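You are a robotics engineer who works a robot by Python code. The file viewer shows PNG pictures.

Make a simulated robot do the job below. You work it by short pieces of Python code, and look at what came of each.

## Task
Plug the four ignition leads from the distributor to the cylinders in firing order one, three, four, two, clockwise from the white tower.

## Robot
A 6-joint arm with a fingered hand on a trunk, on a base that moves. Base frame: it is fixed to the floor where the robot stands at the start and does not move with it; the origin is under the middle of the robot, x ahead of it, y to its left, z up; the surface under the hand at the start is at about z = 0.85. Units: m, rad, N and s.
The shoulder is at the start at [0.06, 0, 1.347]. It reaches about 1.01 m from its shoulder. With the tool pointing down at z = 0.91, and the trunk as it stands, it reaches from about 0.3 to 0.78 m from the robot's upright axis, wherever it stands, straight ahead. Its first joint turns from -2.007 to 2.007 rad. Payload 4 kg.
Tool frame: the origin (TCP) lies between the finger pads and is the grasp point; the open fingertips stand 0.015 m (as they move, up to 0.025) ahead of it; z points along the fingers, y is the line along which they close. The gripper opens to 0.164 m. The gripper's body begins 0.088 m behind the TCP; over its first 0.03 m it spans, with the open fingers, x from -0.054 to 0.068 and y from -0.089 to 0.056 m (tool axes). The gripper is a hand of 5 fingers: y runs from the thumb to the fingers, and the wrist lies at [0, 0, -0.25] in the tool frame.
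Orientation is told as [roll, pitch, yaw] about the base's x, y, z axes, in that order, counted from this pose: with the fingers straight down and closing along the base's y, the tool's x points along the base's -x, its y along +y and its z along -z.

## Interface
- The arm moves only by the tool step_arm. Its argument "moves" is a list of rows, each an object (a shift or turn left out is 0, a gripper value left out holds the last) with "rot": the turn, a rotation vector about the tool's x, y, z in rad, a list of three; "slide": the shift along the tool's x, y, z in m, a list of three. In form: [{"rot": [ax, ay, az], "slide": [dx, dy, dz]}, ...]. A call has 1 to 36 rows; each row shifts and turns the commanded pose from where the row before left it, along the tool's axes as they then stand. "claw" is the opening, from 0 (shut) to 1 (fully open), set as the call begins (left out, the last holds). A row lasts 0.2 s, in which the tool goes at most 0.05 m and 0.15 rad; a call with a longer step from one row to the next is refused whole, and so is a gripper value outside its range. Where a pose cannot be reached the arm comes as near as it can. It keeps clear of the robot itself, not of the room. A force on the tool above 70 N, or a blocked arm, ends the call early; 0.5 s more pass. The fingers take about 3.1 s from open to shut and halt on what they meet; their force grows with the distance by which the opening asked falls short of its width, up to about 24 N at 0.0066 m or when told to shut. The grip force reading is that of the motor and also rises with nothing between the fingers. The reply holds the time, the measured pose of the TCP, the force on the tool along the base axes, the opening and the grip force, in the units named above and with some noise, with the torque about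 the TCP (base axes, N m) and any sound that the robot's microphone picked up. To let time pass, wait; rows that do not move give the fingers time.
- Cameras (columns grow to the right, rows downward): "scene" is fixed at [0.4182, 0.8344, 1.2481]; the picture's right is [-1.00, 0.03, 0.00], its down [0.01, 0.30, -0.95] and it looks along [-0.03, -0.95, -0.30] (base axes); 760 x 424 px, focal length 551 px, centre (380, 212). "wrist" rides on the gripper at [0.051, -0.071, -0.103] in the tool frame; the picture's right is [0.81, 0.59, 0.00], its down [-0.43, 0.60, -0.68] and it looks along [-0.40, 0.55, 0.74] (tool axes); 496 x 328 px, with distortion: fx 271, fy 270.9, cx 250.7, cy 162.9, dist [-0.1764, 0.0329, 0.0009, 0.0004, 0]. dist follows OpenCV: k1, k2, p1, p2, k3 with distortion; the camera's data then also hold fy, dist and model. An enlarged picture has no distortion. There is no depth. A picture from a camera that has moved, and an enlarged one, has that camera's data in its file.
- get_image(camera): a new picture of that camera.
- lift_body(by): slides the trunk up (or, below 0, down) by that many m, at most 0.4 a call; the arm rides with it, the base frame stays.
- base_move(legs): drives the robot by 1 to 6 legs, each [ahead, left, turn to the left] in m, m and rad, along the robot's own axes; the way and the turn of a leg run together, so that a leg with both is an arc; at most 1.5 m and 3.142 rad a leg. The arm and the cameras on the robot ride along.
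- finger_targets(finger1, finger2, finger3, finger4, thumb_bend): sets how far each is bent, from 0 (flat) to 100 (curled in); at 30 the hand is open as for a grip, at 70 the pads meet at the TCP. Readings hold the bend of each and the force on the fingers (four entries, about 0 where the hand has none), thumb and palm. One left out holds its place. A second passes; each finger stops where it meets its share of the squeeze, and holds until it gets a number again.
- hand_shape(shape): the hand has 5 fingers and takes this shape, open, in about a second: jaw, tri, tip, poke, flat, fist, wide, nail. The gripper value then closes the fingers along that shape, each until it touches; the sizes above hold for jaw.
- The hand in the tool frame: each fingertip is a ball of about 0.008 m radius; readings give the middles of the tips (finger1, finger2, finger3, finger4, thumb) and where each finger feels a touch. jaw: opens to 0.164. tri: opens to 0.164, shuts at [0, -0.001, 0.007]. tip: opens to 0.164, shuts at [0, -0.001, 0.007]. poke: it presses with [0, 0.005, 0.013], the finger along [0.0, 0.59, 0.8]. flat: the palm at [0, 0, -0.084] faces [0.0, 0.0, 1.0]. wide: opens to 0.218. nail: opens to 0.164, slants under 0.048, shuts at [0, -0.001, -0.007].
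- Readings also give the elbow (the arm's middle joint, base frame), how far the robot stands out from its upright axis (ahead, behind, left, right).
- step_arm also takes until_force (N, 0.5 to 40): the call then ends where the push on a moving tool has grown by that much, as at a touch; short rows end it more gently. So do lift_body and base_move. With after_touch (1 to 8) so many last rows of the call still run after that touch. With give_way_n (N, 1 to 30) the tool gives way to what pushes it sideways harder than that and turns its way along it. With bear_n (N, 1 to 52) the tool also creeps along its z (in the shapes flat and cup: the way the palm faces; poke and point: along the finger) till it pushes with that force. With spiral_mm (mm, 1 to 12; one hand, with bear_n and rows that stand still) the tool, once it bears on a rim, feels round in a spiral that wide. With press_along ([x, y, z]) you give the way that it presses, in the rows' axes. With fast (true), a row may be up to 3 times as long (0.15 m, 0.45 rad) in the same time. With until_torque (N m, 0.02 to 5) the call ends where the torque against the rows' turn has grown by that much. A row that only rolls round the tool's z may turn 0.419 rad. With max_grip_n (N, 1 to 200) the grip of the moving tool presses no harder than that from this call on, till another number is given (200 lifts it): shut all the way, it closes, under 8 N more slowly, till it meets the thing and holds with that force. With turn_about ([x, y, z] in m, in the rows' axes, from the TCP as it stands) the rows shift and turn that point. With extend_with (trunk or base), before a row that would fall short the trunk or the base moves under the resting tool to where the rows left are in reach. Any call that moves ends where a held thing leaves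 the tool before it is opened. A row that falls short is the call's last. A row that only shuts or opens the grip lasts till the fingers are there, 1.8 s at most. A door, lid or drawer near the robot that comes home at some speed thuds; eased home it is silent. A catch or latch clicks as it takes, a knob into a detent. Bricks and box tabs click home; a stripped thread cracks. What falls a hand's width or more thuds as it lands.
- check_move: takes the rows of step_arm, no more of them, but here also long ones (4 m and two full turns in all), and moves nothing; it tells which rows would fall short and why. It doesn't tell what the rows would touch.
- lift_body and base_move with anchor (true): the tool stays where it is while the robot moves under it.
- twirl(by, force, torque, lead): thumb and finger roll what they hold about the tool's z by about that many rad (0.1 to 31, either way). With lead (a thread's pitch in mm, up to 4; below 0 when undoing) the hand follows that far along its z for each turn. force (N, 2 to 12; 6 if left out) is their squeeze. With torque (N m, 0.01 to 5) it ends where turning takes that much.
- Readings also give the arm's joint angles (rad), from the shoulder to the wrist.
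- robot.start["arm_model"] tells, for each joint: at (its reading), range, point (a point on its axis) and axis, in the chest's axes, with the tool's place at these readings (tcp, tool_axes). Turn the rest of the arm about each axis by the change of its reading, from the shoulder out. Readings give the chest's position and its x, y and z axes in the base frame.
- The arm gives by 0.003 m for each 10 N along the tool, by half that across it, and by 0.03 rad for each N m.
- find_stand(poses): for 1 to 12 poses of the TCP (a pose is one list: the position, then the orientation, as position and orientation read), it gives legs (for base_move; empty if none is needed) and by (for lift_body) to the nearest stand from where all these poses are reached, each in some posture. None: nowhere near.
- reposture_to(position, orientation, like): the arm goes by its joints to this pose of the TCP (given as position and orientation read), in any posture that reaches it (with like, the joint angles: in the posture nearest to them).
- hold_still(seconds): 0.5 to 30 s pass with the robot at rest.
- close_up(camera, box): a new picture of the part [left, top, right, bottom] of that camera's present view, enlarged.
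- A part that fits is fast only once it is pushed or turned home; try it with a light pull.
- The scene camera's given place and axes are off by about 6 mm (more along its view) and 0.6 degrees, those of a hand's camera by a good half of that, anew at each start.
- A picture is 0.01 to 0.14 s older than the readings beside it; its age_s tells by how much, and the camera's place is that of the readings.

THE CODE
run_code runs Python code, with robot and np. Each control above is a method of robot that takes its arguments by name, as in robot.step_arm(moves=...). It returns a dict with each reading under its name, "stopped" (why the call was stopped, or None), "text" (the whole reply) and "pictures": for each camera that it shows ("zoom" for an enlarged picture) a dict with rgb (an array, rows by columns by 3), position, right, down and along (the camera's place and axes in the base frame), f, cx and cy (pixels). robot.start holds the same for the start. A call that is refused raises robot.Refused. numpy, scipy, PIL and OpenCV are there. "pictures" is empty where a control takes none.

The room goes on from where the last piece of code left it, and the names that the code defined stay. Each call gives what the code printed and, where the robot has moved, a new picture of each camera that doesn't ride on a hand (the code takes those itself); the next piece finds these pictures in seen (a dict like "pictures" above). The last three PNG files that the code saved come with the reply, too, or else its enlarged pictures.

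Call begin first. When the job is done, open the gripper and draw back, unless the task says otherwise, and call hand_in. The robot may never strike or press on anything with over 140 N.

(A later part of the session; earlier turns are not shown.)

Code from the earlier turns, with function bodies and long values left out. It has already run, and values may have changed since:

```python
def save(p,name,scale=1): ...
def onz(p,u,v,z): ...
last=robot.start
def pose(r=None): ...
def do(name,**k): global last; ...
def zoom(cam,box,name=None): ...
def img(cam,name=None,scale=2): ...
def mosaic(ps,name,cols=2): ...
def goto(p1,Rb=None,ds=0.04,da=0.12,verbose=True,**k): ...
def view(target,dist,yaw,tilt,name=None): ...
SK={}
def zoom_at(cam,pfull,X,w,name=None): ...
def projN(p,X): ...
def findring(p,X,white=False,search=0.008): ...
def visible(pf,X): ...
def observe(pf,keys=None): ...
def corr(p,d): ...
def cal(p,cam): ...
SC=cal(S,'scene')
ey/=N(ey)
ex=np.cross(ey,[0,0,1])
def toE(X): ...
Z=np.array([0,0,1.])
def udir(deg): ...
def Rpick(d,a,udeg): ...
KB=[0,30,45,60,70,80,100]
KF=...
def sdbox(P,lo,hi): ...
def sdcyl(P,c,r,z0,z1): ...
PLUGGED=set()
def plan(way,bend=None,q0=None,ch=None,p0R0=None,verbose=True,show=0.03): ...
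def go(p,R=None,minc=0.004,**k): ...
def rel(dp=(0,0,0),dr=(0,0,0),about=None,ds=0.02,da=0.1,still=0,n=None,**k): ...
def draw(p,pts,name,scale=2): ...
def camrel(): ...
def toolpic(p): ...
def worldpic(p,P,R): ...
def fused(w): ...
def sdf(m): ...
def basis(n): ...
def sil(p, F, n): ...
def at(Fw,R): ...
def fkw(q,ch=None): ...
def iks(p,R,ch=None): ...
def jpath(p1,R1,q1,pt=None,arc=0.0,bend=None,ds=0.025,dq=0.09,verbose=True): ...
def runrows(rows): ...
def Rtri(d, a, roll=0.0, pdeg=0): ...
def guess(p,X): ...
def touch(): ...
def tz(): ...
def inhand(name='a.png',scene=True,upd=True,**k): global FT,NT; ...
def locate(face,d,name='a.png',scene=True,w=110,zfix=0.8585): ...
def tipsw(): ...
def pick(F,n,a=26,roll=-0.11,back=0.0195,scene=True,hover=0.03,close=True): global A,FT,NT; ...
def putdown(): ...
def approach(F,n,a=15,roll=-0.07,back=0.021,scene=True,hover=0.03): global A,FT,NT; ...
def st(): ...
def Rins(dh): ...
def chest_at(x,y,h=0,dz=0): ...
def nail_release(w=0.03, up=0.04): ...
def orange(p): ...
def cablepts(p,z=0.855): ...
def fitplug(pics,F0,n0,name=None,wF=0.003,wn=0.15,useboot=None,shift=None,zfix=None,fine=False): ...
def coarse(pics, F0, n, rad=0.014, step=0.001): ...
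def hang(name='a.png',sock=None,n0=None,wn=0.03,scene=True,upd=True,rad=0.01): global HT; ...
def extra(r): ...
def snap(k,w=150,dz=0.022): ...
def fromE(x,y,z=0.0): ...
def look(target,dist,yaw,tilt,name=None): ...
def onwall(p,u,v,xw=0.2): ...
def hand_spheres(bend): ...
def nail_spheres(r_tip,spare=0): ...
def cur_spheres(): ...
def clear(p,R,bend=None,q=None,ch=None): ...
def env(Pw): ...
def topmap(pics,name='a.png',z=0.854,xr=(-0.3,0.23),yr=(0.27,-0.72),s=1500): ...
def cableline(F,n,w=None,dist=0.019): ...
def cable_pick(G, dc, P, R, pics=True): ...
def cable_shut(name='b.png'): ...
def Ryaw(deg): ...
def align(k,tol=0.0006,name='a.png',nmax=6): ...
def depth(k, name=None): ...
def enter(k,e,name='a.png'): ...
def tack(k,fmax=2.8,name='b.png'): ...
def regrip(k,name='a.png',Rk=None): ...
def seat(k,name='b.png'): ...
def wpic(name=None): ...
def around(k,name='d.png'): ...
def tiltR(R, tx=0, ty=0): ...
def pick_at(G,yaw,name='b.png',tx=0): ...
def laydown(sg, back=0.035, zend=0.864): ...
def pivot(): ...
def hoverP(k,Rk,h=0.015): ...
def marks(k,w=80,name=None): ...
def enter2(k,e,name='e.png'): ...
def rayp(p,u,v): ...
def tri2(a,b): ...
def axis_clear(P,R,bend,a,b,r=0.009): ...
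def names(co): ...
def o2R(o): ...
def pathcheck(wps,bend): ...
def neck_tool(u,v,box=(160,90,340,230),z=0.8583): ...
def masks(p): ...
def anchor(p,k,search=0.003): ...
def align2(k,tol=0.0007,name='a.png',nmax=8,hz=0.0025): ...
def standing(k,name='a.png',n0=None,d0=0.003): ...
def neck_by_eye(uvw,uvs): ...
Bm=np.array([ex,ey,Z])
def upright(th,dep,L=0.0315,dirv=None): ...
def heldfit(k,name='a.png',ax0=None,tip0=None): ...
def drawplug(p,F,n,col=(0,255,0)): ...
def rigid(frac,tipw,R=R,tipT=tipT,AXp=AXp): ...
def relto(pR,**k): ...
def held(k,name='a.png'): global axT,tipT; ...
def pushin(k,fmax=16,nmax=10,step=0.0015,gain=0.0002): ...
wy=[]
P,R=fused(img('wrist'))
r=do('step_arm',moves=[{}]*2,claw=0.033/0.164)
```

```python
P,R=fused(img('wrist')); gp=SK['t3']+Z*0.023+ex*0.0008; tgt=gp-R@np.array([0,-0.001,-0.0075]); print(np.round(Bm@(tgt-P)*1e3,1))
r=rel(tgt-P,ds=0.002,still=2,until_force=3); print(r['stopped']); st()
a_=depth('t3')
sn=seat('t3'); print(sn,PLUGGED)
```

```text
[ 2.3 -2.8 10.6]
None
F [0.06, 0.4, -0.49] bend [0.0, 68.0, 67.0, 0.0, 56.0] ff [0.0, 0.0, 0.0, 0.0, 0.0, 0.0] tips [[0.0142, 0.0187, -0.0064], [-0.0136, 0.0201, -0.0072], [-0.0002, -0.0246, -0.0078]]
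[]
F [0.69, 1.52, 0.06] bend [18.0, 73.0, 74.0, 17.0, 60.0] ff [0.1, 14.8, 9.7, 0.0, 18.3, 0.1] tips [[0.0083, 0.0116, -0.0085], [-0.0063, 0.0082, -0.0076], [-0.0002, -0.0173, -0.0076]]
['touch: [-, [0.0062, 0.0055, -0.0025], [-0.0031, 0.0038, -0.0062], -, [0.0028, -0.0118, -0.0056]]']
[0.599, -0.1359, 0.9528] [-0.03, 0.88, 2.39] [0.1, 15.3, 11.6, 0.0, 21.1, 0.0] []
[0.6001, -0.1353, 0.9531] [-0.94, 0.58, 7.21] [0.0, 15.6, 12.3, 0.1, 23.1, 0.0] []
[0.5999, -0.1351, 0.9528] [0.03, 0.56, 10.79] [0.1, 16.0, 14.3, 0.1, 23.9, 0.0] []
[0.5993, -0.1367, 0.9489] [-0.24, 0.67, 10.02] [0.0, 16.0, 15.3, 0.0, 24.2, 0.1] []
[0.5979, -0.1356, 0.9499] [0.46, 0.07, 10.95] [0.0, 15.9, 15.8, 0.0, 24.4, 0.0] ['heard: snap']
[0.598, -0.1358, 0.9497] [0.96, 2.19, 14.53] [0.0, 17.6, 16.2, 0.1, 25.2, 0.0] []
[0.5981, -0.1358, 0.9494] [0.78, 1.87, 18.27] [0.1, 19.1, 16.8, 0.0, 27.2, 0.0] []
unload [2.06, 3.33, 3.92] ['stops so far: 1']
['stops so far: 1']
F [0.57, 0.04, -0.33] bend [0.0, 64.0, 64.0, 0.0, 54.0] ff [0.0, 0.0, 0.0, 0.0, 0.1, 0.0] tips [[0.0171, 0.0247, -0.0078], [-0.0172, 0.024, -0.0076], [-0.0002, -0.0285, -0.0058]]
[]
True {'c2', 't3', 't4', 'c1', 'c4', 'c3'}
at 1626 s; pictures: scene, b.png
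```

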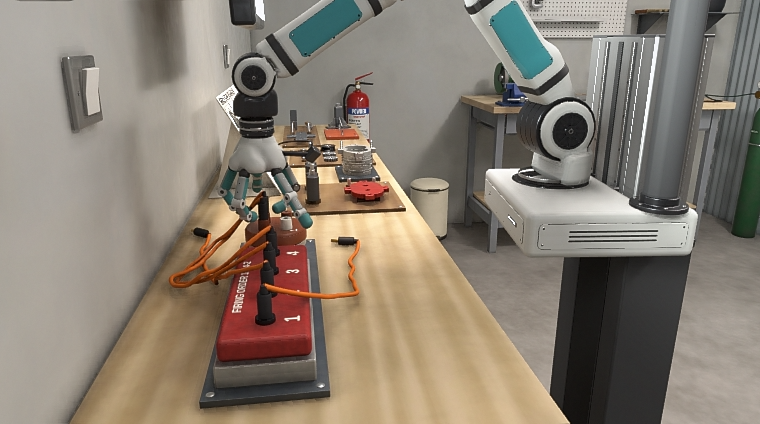

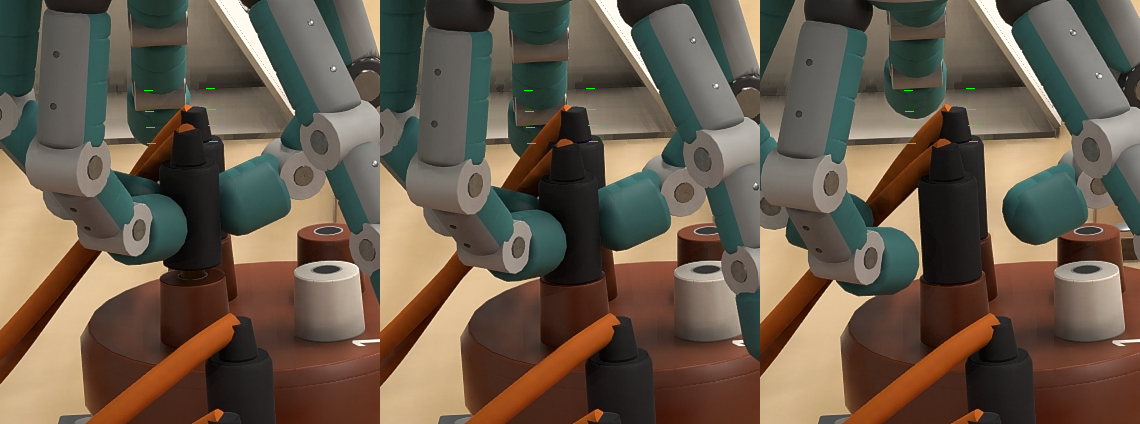

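```python
P,R=pose(); print(toE(P))
R1=tiltR(Ryaw(25),6,5); R2=tiltR(Ryaw(25),16,5)
way=[(P+Z*0.02,R1),(P+Z*0.05,R1),(fromE(0.0,-0.25,1.05),R2)]
plan(way,show=0.04)
```

```text
[ 0.023  -0.2477  0.9498]
[ 0.598 -0.136  0.97 ] q [-0.16  0.4   1.75 -0.12  0.89 -0.32] margin 0.52 err 0.0 min|q6| 0.89 {'cover': (0.0368, 'f1.tip'), 't1': (0.0291, 'f5.tip'), 't3': (0.0317, 'f5.tip'), 'plug_t3': (0.0112, 'f5.tip'), 't4': (0.0363, 'f5.tip'), 'plug_t4': (0.0205, 'f5.tip'), 't2': (0.0311, 'f5.2'), 'lamp1': (0.039, 'arm')}
[ 0.598 -0.136  1.   ] q [-0.16  0.36  1.72 -0.11  0.96 -0.33] margin 0.46 err 0.0 min|q6| 0.92 {'plug_t3': (0.0147, 'f5.tip'), 'plug_t4': (0.0242, 'f5.tip'), 'lamp1': (0.0265, 'wrist')}
[ 0.575 -0.141  1.05 ] q [-0.16  0.15  1.9  -0.13  0.82 -0.31] margin 0.46 err 0.0 min|q6| 0.82 {'plug_t3': (0.0287, 'f2.tip'), 'plug_t4': (0.0382, 'f5.tip'), 'lamp1': (0.028, 'wrist')}
at 1626 s; pictures: none, as the robot has not moved
```

```python
for p_,R_ in way:
    r=goto(p_,R_,ds=0.006,da=0.05,until_force=4,verbose=False)
    if r['stopped']: print(r['stopped']); break
st()
w,P,R=wpic('a.png'); zoom('scene',[150,170,390,330],'b.png')
```

```text
F [-0.07, 0.05, 0.06] bend [0.0, 64.0, 64.0, 0.0, 54.0] ff [0.0, 0.0, 0.0, 0.1, 0.1, 0.1] tips [[0.0177, 0.0238, -0.0072], [-0.0171, 0.023, -0.0075], [-0.0002, -0.0285, -0.0058]]
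[]
at 1632 s; pictures: scene, a.png, b.png
```

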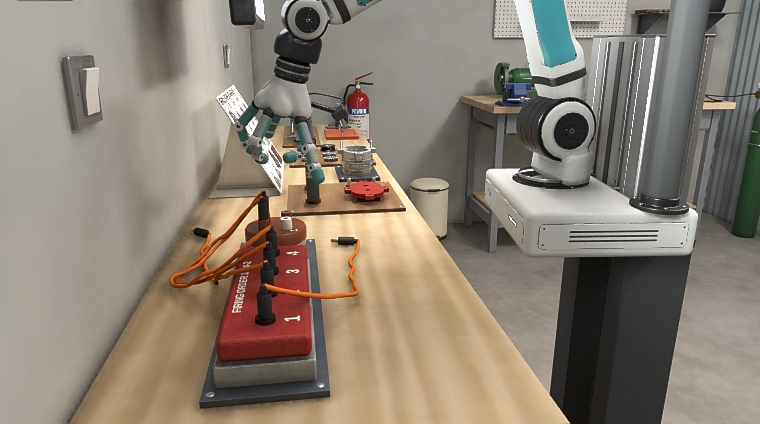

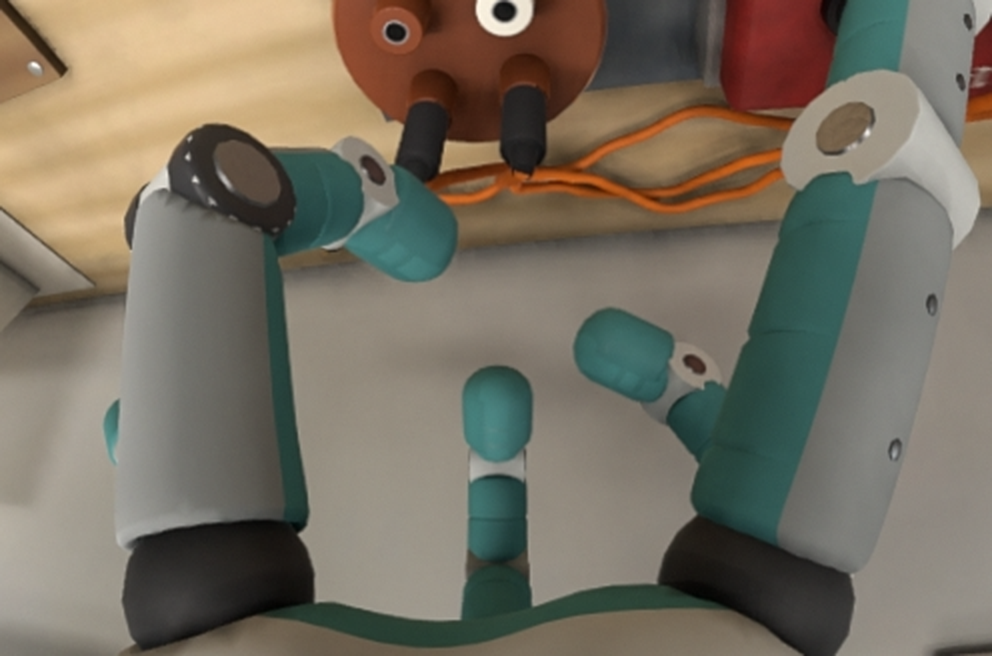

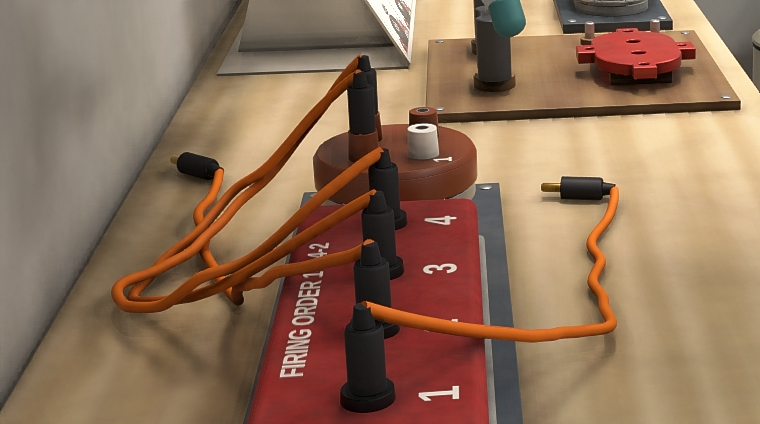

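```python
way=[(fromE(-0.02,-0.33,1.05),tiltR(Ryaw(30),24,4)),(fromE(0.0,-0.40,1.0),tiltR(Ryaw(36),18,0)),(fromE(0.07,-0.41,0.95),tiltR(Ryaw(36),12,0))]
plan(way,show=0.04)
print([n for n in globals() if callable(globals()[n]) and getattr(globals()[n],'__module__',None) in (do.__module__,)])
```

```text
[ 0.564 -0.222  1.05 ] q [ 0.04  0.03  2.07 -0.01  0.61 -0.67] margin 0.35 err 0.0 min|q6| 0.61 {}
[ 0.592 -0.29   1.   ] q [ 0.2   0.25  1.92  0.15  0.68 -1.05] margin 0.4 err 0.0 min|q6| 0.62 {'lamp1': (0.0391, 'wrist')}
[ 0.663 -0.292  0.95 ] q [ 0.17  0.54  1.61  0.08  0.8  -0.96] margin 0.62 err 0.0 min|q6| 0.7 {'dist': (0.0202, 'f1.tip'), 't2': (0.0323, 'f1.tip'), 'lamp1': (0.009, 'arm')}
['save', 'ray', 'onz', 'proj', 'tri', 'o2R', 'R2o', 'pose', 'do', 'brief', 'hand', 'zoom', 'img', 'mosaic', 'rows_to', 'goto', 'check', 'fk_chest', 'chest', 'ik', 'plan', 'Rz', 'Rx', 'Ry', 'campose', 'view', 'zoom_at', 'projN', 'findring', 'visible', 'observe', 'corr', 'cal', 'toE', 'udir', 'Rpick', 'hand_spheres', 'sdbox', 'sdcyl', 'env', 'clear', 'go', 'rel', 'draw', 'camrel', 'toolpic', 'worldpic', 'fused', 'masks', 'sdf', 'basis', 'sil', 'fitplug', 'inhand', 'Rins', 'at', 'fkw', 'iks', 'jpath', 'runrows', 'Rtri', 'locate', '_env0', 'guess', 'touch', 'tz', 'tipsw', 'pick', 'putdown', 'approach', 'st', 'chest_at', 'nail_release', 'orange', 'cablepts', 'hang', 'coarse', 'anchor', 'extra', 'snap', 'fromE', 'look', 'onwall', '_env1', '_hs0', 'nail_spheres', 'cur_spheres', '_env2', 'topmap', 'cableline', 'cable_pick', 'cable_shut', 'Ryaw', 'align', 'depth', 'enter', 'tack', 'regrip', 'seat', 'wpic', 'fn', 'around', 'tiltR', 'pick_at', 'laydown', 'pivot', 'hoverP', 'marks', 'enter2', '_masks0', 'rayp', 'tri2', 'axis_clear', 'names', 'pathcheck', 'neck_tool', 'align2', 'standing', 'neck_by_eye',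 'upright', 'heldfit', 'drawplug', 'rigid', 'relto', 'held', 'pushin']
at 1632 s; pictures: none, as the robot has not moved
```

```python
way[-1]=(fromE(0.06,-0.42,0.96),tiltR(Ryaw(36),17,0))
w_,wc,q=plan(way,show=0.04); assert wc>0.015
for p_,R_ in way:
    r=goto(p_,R_,ds=0.015,da=0.06,until_force=6,verbose=False)
    if r['stopped']: print(r['stopped']); break
do('hold_still',seconds=0.5)
w,P,R=wpic('a.png'); zoom('scene',[150,170,390,330],'b.png'); print(toE(P))
```

```text
[ 0.564 -0.222  1.05 ] q [ 0.04  0.03  2.07 -0.01  0.61 -0.67] margin 0.35 err 0.0 min|q6| 0.61 {}
[ 0.592 -0.29   1.   ] q [ 0.2   0.25  1.92  0.15  0.68 -1.05] margin 0.4 err 0.0 min|q6| 0.62 {'lamp1': (0.0391, 'wrist')}
[ 0.654 -0.303  0.96 ] q [ 0.2   0.47  1.71  0.14  0.69 -1.04] margin 0.64 err 0.0 min|q6| 0.68 {'dist': (0.0306, 'f1.tip'), 'lamp1': (0.0217, 'arm')}
[ 0.0599 -0.4216  0.9589]
at 1644 s; pictures: scene, a.png, b.png
```

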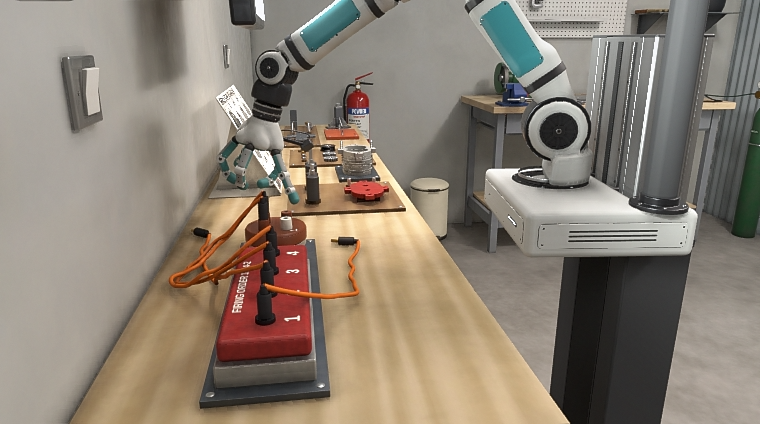

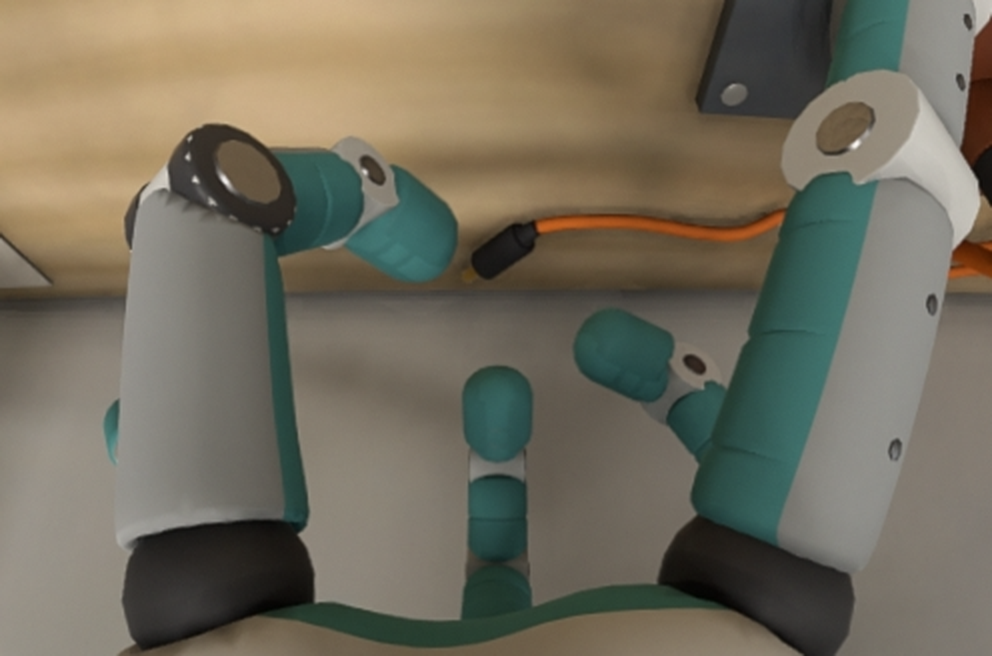

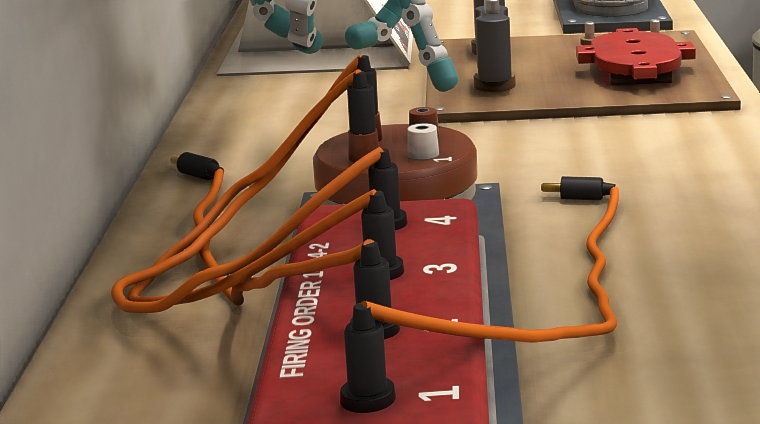

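```python
zz=zoom('wrist',[210,60,410,192]); P,R=fused(zz); zz=worldpic(zz,P,R)
C=toE(cablepts(zz,0.8555))
for y in np.arange(-0.42,-0.24,0.01):
    k=np.abs(C[:,1]-y)<0.002
    if k.sum(): print(round(y,3),C[k,0].mean().round(4),np.ptp(C[k,0]).round(4))
for uv in [(467/2,278/2),(482/2,265/2),(535/2,228/2)]:
    u=(uv[0]-210)*496/200; v=(uv[1]-60)*496/200
    print(toE(onz(zz,u,v,0.8585)))
for u in (300,500,700):
    pass
save(zz,'a.png'); print(KB,KF.round(3))
```

```text
-0.4 0.1484 0.012
-0.39 0.146 0.0111
-0.38 0.1451 0.0104
-0.37 0.145 0.0098
-0.36 0.1452 0.0098
-0.35 0.1463 0.0099
-0.34 0.1484 0.0106
-0.33 0.1506 0.0101
-0.32 0.1524 0.0109
-0.31 0.1536 0.0103
-0.3 0.1531 0.0122
-0.29 0.148 0.0171
-0.28 0.1399 0.015
[ 0.1851 -0.4414  0.8585]
[ 0.1722 -0.4317  0.8585]
[ 0.1403 -0.4025  0.8585]
[0, 30, 45, 60, 70, 80, 100] [[[ 0.085 -0.053]
  [ 0.105 -0.028]
  [ 0.118 -0.01 ]]

 [[ 0.075 -0.045]
  [ 0.087 -0.014]
  [ 0.09   0.007]]

 [[ 0.064 -0.039]
  [ 0.066 -0.011]
  [ 0.06   0.007]]

 [[ 0.052 -0.036]
  [ 0.042 -0.007]
  [ 0.027  0.007]]

 [[ 0.047 -0.036]
  [ 0.027 -0.006]
  [ 0.008  0.007]]

 [[ 0.04  -0.036]
  [ 0.013 -0.016]
  [-0.009 -0.008]]

 [[ 0.027 -0.04 ]
  [-0.004 -0.035]
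  [-0.021 -0.047]]]
at 1644 s; pictures: a.png
```

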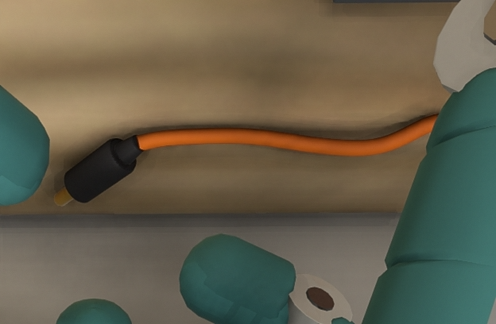

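```python
G=fromE(0.145,-0.370,0.8565)
for tx in(0,3,6):
    Rg=tiltR(Ryaw(0),tx); Pg=G-Rg@np.array([0,-0.0015,-0.0075])
    print(tx); plan([(fromE(0.10,-0.40,0.93),tiltR(Ryaw(15),12)),(Pg*[1,1,0]+Z*0.89,tiltR(Ryaw(0),6)),(Pg*[1,1,0]+Z*0.851,Rg)],bend=(0.019,0),show=0.025)
```

```text
0
[ 0.691 -0.279  0.93 ] q [ 0.13  0.63  1.51  0.07  0.8  -0.55] margin 0.61 err 0.0 min|q6| 0.71 {'dist': (-0.0001, 'f1.tip'), 't4': (-0.0013, 'f1.tip'), 'plug_t4': (0.0053, 'f1.2'), 't2': (0.0208, 'f1.tip'), 'lamp1': (0.0105, 'arm')}
[ 0.734 -0.244  0.89 ] q [ 0.06  0.86  1.21  0.02  0.97 -0.19] margin 0.45 err 0.0 min|q6| 0.85 {'wall': (0.0134, 'f2.1'), 'dist': (-0.0051, 'f1.tip'), 't4': (0.0175, 'f1.2'), 'plug_t4': (0.0157, 'cam'), 'lamp1': (0.009, 'arm')}
[ 0.734 -0.244  0.851] q [ 0.06  0.99  1.07  0.    1.08 -0.17] margin 0.33 err 0.0 min|q6| 1.02 {'table': (-0.0005, 'f2.tip'), 'wall': (0.0093, 'f2.1'), 'plug_t4': (0.0172, 'cam'), 'lamp1': (0.0231, 'arm')}
3
[ 0.691 -0.279  0.93 ] q [ 0.13  0.63  1.51  0.07  0.8  -0.55] margin 0.61 err 0.0 min|q6| 0.71 {'dist': (-0.0001, 'f1.tip'), 't4': (-0.0013, 'f1.tip'), 'plug_t4': (0.0053, 'f1.2'), 't2': (0.0208, 'f1.tip'), 'lamp1': (0.0105, 'arm')}
[ 0.735 -0.244  0.89 ] q [ 0.06  0.86  1.21  0.02  0.97 -0.19] margin 0.45 err 0.0 min|q6| 0.85 {'wall': (0.013, 'f3.1'), 'dist': (-0.005, 'f1.tip'), 't4': (0.0176, 'f1.2'), 'plug_t4': (0.016, 'cam'), 'lamp1': (0.009, 'arm')}
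[ 0.735 -0.244  0.851] q [ 0.06  0.95  1.14  0.01  0.99 -0.18] margin 0.42 err 0.0 min|q6| 0.98 {'table': (-0.0015, 'f5.tip'), 'wall': (0.0109, 'f3.1'), 'dist': (0.0234, 'cam'), 't4': (0.0195, 'cam'), 'plug_t4': (0.0148, 'cam'), 'lamp1': (0.0238, 'arm')}
6
[ 0.691 -0.279  0.93 ] q [ 0.13  0.63  1.51  0.07  0.8  -0.55] margin 0.61 err 0.0 min|q6| 0.71 {'dist': (-0.0001, 'f1.tip'), 't4': (-0.0013, 'f1.tip'), 'plug_t4': (0.0053, 'f1.2'), 't2': (0.0208, 'f1.tip'), 'lamp1': (0.0105, 'arm')}
[ 0.735 -0.244  0.89 ] q [ 0.06  0.86  1.21  0.02  0.97 -0.19] margin 0.44 err 0.0 min|q6| 0.85 {'wall': (0.0126, 'f2.1'), 'dist': (-0.0048, 'f1.tip'), 't4': (0.0178, 'f1.2'), 'plug_t4': (0.0163, 'cam'), 'lamp1': (0.0089, 'arm')}
[ 0.735 -0.244  0.851] q [ 0.06  0.92  1.21  0.02  0.91 -0.19] margin 0.48 err 0.0 min|q6| 0.91 {'table': (-0.0025, 'f5.tip'), 'wall': (0.0126, 'f2.1'), 'plate': (0.0243, 'f5.1'), 'dist': (0.0176, 'cam'), 't4': (0.0133, 'cam'), 'plug_t4': (0.0123, 'cam')}
at 1644 s; pictures: none, as the robot has not moved
```

```python
r=do('step_arm',moves=[{}]*4,claw=0.023/0.164); print(r['bend'],r['gripper_width'])
G=fromE(0.145,-0.376,0.8565)
way=[(fromE(0.06,-0.45,0.93),tiltR(Ryaw(20),15)),(fromE(0.08,-0.455,0.895),tiltR(Ryaw(4),10)),(fromE(0.143,-0.43,0.885),tiltR(Ryaw(4),7)),(fromE(0.145,-0.385,0.882),tiltR(Ryaw(4),6))]
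w_,wc,q=plan(way,show=0.03)
```

```text
[0.0, 70.0, 71.0, 0.0, 58.0] 0.0229
[ 0.657 -0.333  0.93 ] q [ 0.24  0.55  1.65  0.14  0.7  -0.8 ] margin 0.72 err 0.0 min|q6| 0.69 {'dist': (0.0231, 'f1.tip'), 'lamp1': (0.0283, 'arm')}
[ 0.678 -0.336  0.895] q [ 0.23  0.69  1.5   0.08  0.79 -0.46] margin 0.63 err 0.0 min|q6| 0.72 {'plate': (0.0292, 'f1.tip'), 'dist': (0.0159, 'f1.tip')}
[ 0.738 -0.304  0.885] q [ 0.15  0.88  1.18  0.04  0.96 -0.36] margin 0.46 err 0.0 min|q6| 0.84 {'wall': (0.0152, 'f3.1'), 'plate': (0.0241, 'f1.tip'), 'dist': (0.0222, 'f1.tip'), 'lamp1': (0.0206, 'arm')}
[ 0.735 -0.259  0.882] q [ 0.09  0.87  1.21  0.03  0.96 -0.28] margin 0.46 err 0.0 min|q6| 0.96 {'table': (0.0284, 'f5.tip'), 'wall': (0.0124, 'f3.1'), 'plate': (0.0283, 'f1.tip'), 'plug_t4': (0.0254, 'cam'), 'lamp1': (0.0187, 'arm')}
at 1645 s; pictures: scene
```

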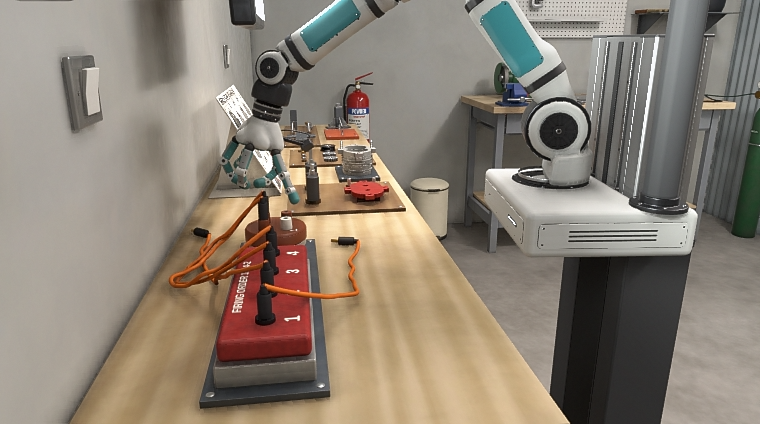

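```python
def run(way,ds=0.012,da=0.06,uf=5):
    for p_,R_ in way:
        r=goto(p_,R_,ds=ds,da=da,until_force=uf,verbose=False)
        if r['stopped']: print(r['stopped']); return False
    return True
ok=run(way[:3]); do('hold_still',seconds=0.5)
w,P,R=wpic('a.png'); zoom('scene',[150,150,390,310],'b.png'); print(toE(P))
```

```text
[ 0.1413 -0.428   0.8864]
at 1653 s; pictures: scene, a.png, b.png
```

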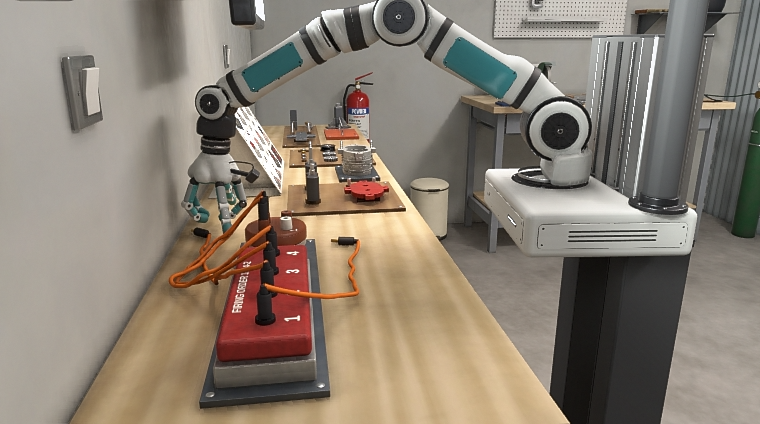

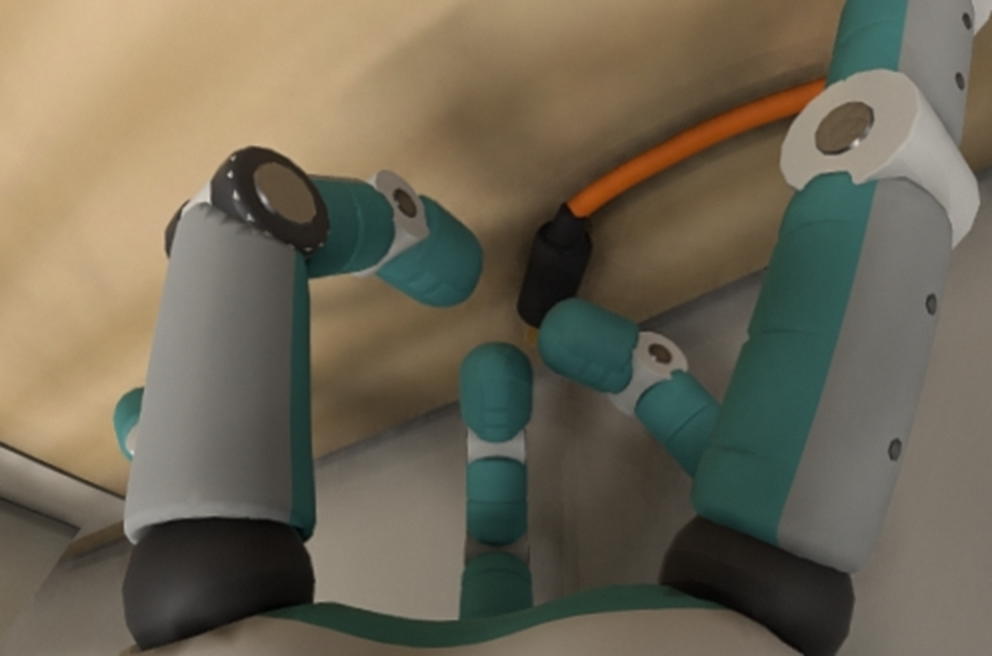

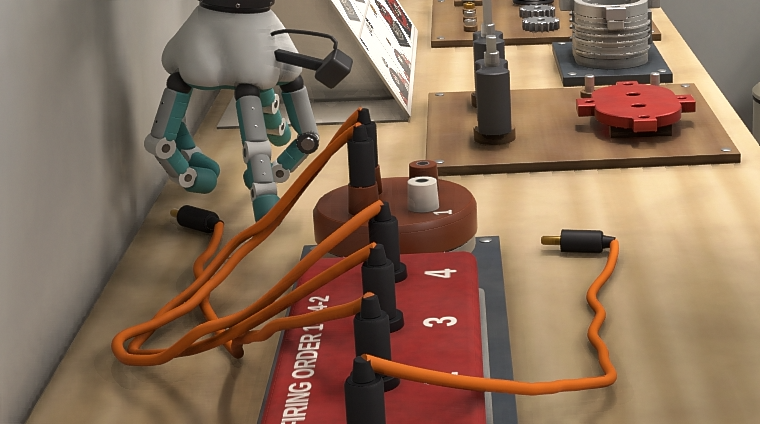

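```python
zz=zoom('wrist',[250,30,420,142]); P,R=fused(zz); zz=worldpic(zz,P,R)
C=toE(cablepts(zz,0.8555))
for y in np.arange(-0.41,-0.33,0.01):
    k=np.abs(C[:,1]-y)<0.002
    if k.sum(): print(round(y,3),C[k,0].mean().round(4),np.ptp(C[k,0]).round(4))
s_=496/170
print('neck',toE(onz(zz,(572/2-250)*s_,(210/2-30)*s_,0.8583)))
save(zz,'a.png')
```

```text
-0.4 0.1478 0.0094
-0.39 0.1463 0.009
-0.38 0.1458 0.0087
-0.37 0.1456 0.0087
-0.36 0.1457 0.0086
-0.35 0.1466 0.0089
-0.34 0.1481 0.0092
neck [ 0.144  -0.4015  0.8583]
at 1653 s; pictures: a.png
```

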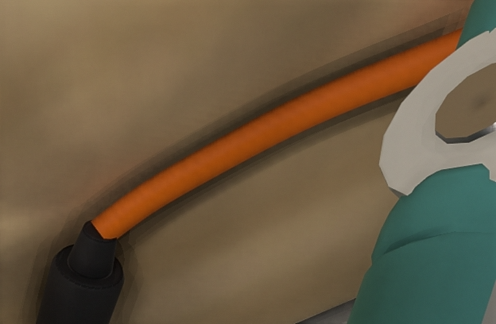

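```python
G=fromE(0.1455,-0.373,0.8565)
ok=run([(fromE(0.145,-0.385,0.880),tiltR(Ryaw(3),5))],ds=0.006,uf=3); st()
Rg=tiltR(Ryaw(2),1.5); Pg=G-Rg@np.array([0,-0.0015,-0.0075])
plan([(Pg*[1,1,0]+Z*0.875,Rg),(Pg*[1,1,0]+Z*0.857,Rg)],show=0.02)
pick_at(G,2,tx=1.5); zoom('scene',[150,150,390,310],'c.png')
```

```text
F [0.08, 0.06, -0.17] bend [0.0, 70.0, 71.0, 0.0, 58.0] ff [0.0, 0.0, 0.0, 0.0, 0.1, 0.0] tips [[0.0112, 0.0158, -0.0063], [-0.0112, 0.0166, -0.0086], [0.0004, -0.0195, -0.0075]]
[]
[ 0.735 -0.247  0.875] q [ 0.07  0.94  1.1   0.01  1.07 -0.22] margin 0.34 err 0.0 min|q6| 1.07 {'wall': (0.0082, 'f3.1')}
[ 0.735 -0.247  0.857] q [ 0.07  0.96  1.11  0.01  1.05 -0.22] margin 0.37 err 0.0 min|q6| 1.05 {'table': (0.005, 'f5.tip'), 'wall': (0.0082, 'f3.1')}
[ 0.735 -0.247  0.875] q [ 0.07  0.94  1.1   0.01  1.07 -0.22] margin 0.34 err 0.0 min|q6| 1.07 {'wall': (0.0082, 'f3.1')}
[ 0.735 -0.247  0.857] q [ 0.07  0.96  1.11  0.01  1.05 -0.22] margin 0.37 err 0.0 min|q6| 1.05 {'table': (0.005, 'f5.tip'), 'wall': (0.0082, 'f3.1')}
F [0.17, 0.54, 1.54] bend [0.0, 70.0, 71.0, 0.0, 59.0] ff [0.1, 0.0, 0.1, 0.0, 2.2, 0.1] tips [[0.0112, 0.0158, -0.0063], [-0.0112, 0.0166, -0.0086], [-0.0002, -0.019, -0.0073]]
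['touch: [-, -, -, -, [0.0001, -0.02, -0.0003]]']
z 0.8512585319565507 off [ 0.0005 -0.     -0.0022]
at 1661 s; pictures: scene, b.png, c.png
```

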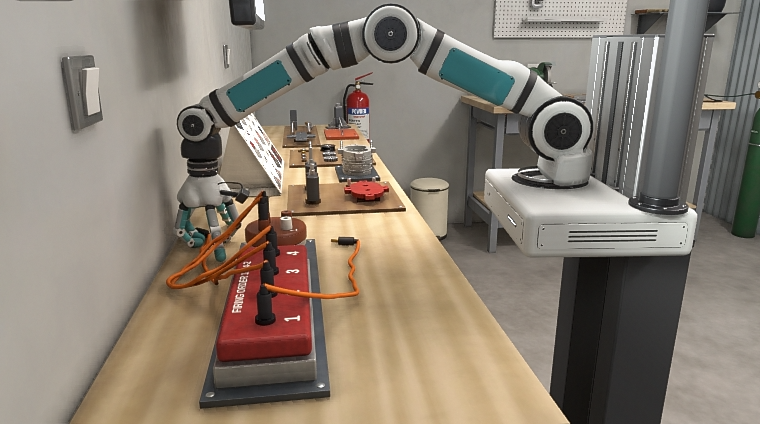

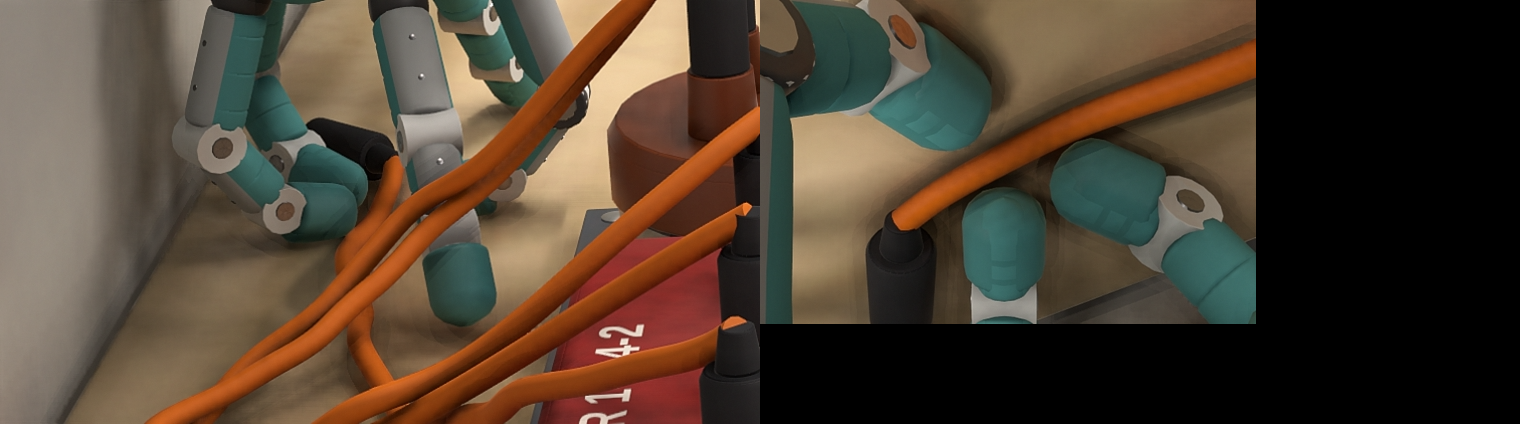

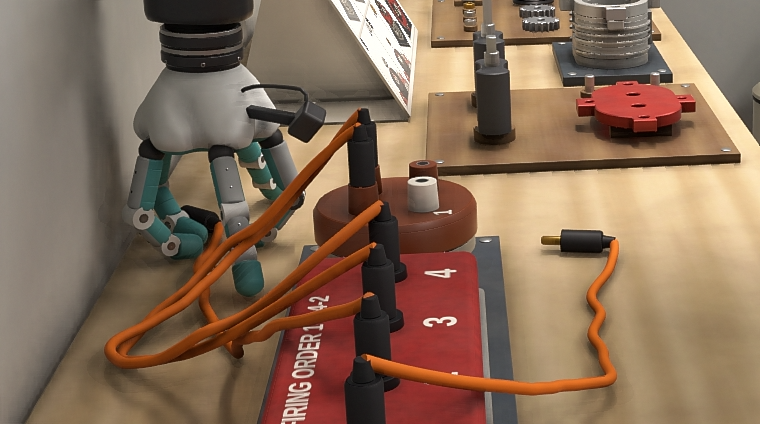

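```python
cable_shut(); zoom('scene',[150,150,390,310],'c.png')
```

```text
F [-0.78, 0.14, 7.41] bend [12.0, 73.0, 73.0, 14.0, 64.0] ff [4.0, 0.0, 0.0, 3.3, 0.0, 0.1] tips [[0.0062, 0.0091, -0.0047], [-0.0077, 0.0085, -0.0057], [0.0, -0.0086, -0.0066]]
['touch: [[0.1041, -0.0337, 0.0035], -, -, [-0.1043, -0.0339, 0.0029], -]']
z 0.8536426141974911 grip 18.4 0.0
F [0.29, 0.03, -0.21] bend [20.0, 73.0, 73.0, 27.0, 64.0] ff [0.0, 0.0, 0.0, 0.0, 0.0, 0.0] tips [[0.0062, 0.0091, -0.0047], [-0.0077, 0.0085, -0.0057], [0.0, -0.0086, -0.0066]]
[]
grip 17.9 0.0
at 1667 s; pictures: scene, b.png, c.png
```

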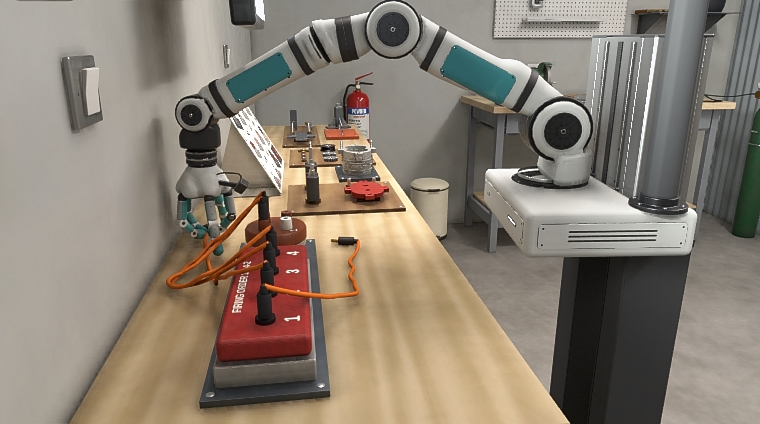

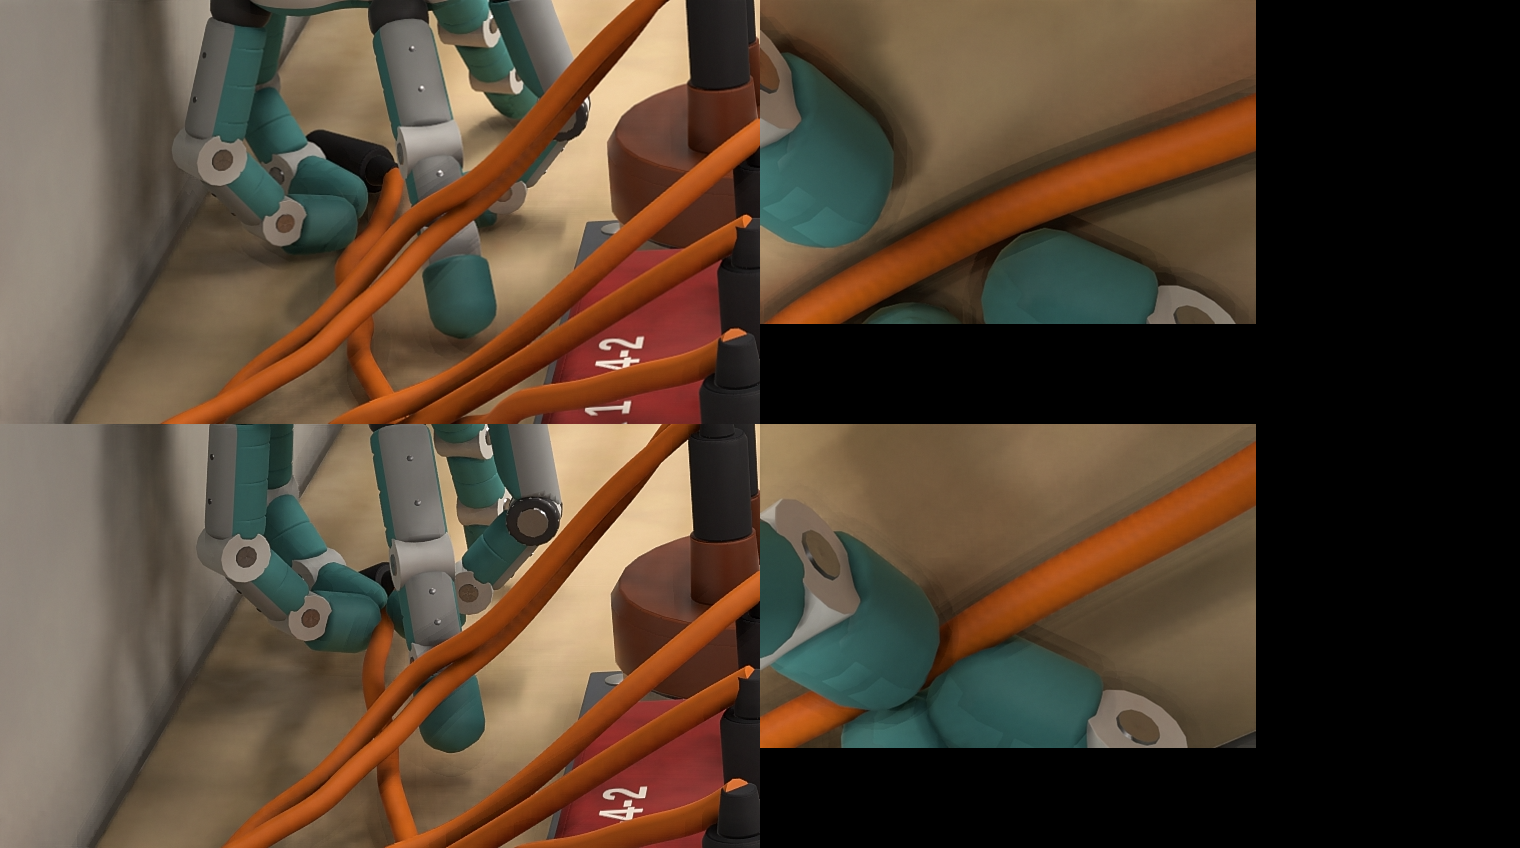

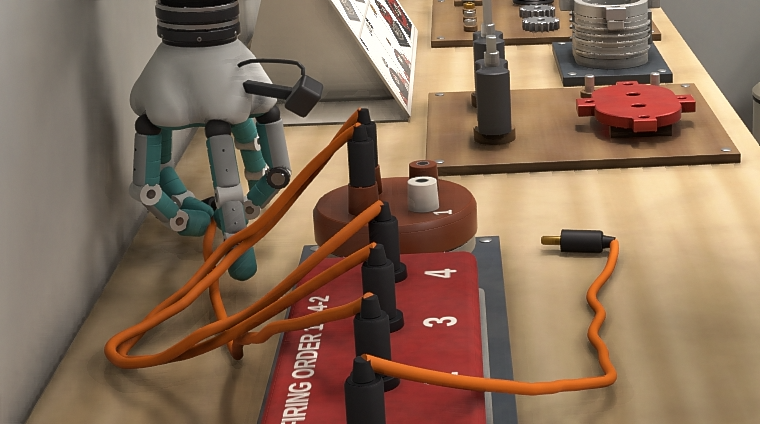

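```python
way=[(fromE(0.135,-0.395,0.885),tiltR(Ryaw(-10),4)),(fromE(0.10,-0.41,0.905),tiltR(Ryaw(-35),8)),(fromE(0.056,-0.414,0.912),tiltR(Ryaw(-57),7))]
w_,wc,q=plan(way+[(fromE(0.07,-0.405,0.897),tiltR(Ryaw(-57),6)),(fromE(0.085,-0.395,0.864),tiltR(Ryaw(-57),4))],show=0.025)
```

```text
[ 0.726 -0.27   0.885] q [ 0.1   0.87  1.21  0.02  1.   -0.05] margin 0.38 err 0.0 min|q6| 1.0 {'table': (0.0121, 'f4.tip'), 'wall': (0.0185, 'f2.1'), 'plug_t4': (0.0234, 'cam'), 'lamp1': (0.0166, 'arm')}
[ 0.693 -0.289  0.905] q [0.15 0.71 1.44 0.05 0.86 0.32] margin 0.45 err 0.0 min|q6| 0.86 {'table': (0.022, 'f4.tip'), 'plug_t4': (0.02, 'cam'), 'lamp1': (0.0159, 'arm')}
[ 0.649 -0.297  0.912] q [0.17 0.6  1.59 0.05 0.83 0.68] margin 0.56 err 0.0 min|q6| 0.83 {'plug_t4': (0.021, 'cam'), 'lamp1': (0.0201, 'arm')}
[ 0.662 -0.287  0.897] q [0.15 0.66 1.54 0.04 0.84 0.71] margin 0.57 err 0.0 min|q6| 0.84 {'table': (0.0245, 'f4.tip'), 'plug_t4': (0.0242, 'cam')}
[ 0.676 -0.275  0.864] q [0.12 0.76 1.45 0.02 0.86 0.75] margin 0.56 err 0.0 min|q6| 0.85 {'table': (-0.0055, 'f4.tip'), 'plate': (0.0181, 'f5.1')}
at 1667 s; pictures: none, as the robot has not moved
```

```python
ok=run(way,ds=0.005,da=0.05,uf=4); st()
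w,P,R=wpic('a.png'); zoom('scene',[150,150,390,310],'c.png'); print(toE(P))
```

```text
t 1671.2 stop stopped in row 9: the force on the tool changed by as much as was asked; the commanded pose now lies on the row's line, as far along as the tool got pos [0.6954, -0.2825, 0.9031] ori [0.11, 0.074, -2.004] F [-2.2, 3.8, 0.7] w 0.0 gf 18.1 q [0.138, 0.723, 0.0, 1.415, 0.051, 0.876, 0.269]
   err 0.007 0.0631
stopped in row 9: the force on the tool changed by as much as was asked; the commanded pose now lies on the row's line, as far along as the tool got
F [-2.66, 4.38, 0.8] bend [19.0, 73.0, 73.0, 27.0, 64.0] ff [0.0, 0.1, 0.1, 0.0, 0.0, 0.0] tips [[0.0062, 0.0091, -0.0047], [-0.0077, 0.0085, -0.0057], [0.0, -0.0086, -0.0066]]
[]
[ 0.1036 -0.4056  0.9041]
at 1672 s; pictures: scene, a.png, c.png
```

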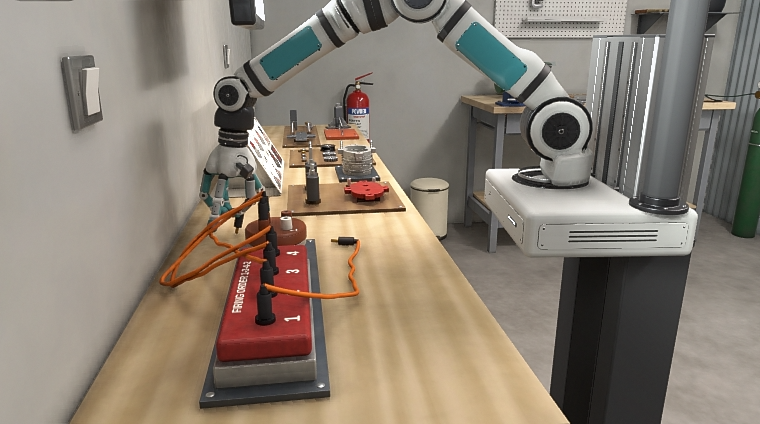

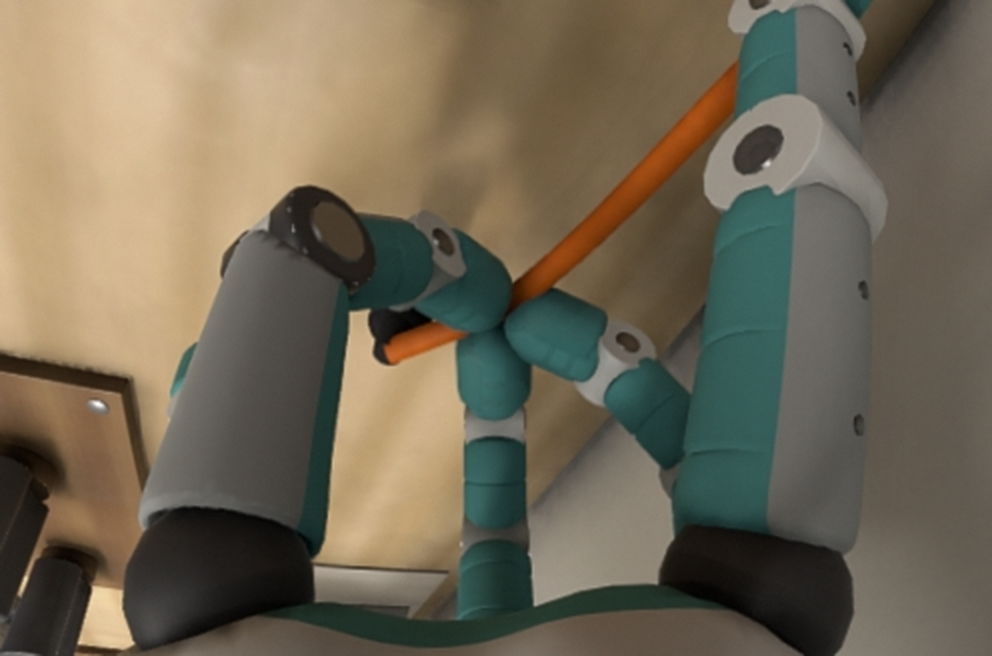

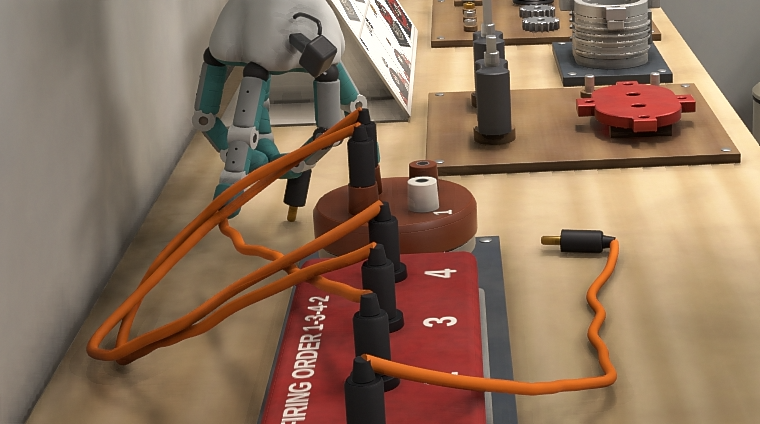

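```python
r=rel(ey*0.022,ds=0.004); st()
way=[(fromE(0.092,-0.385,0.906),tiltR(Ryaw(-58),7))]
w_,wc,q=plan(way,show=0.025); assert wc>0.006
ok=run(way,ds=0.004,da=0.04,uf=2.5); st()
w,P,R=wpic('a.png'); zoom('scene',[150,150,390,310],'c.png'); print(toE(P))
```

```text
F [-0.01, -0.12, -0.09] bend [20.0, 73.0, 73.0, 27.0, 64.0] ff [0.0, 0.0, 0.0, 0.1, 0.0, 0.0] tips [[0.0062, 0.0091, -0.0047], [-0.0077, 0.0085, -0.0057], [0.0, -0.0086, -0.0066]]
[]
[ 0.682 -0.265  0.906] q [0.11 0.68 1.47 0.04 0.87 0.77] margin 0.54 err 0.0 min|q6| 0.87 {'plug_t4': (0.0199, 'cam'), 'lamp1': (0.0171, 'arm')}
t 1675.8 stop stopped in row 8: the force on the tool changed by as much as was asked; the commanded pose now lies on the row's line, as far along as the tool got pos [0.6883, -0.2629, 0.9046] ori [0.09, 0.089, -2.216] F [-0.6, 1.5, -0.3] w 0.0 gf 18.2 q [0.106, 0.695, 0.0, 1.457, 0.044, 0.866, 0.515]
   err 0.0068 0.2522
stopped in row 8: the force on the tool changed by as much as was asked; the commanded pose now lies on the row's line, as far along as the tool got
F [-1.11, 1.51, 0.08] bend [20.0, 73.0, 73.0, 27.0, 64.0] ff [0.1, 0.0, 0.0, 0.1, 0.1, 0.1] tips [[0.0062, 0.0091, -0.0047], [-0.0077, 0.0085, -0.0057], [0.0, -0.0086, -0.0066]]
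[]
[ 0.0982 -0.3838  0.905 ]
at 1676 s; pictures: scene, a.png, c.png
```

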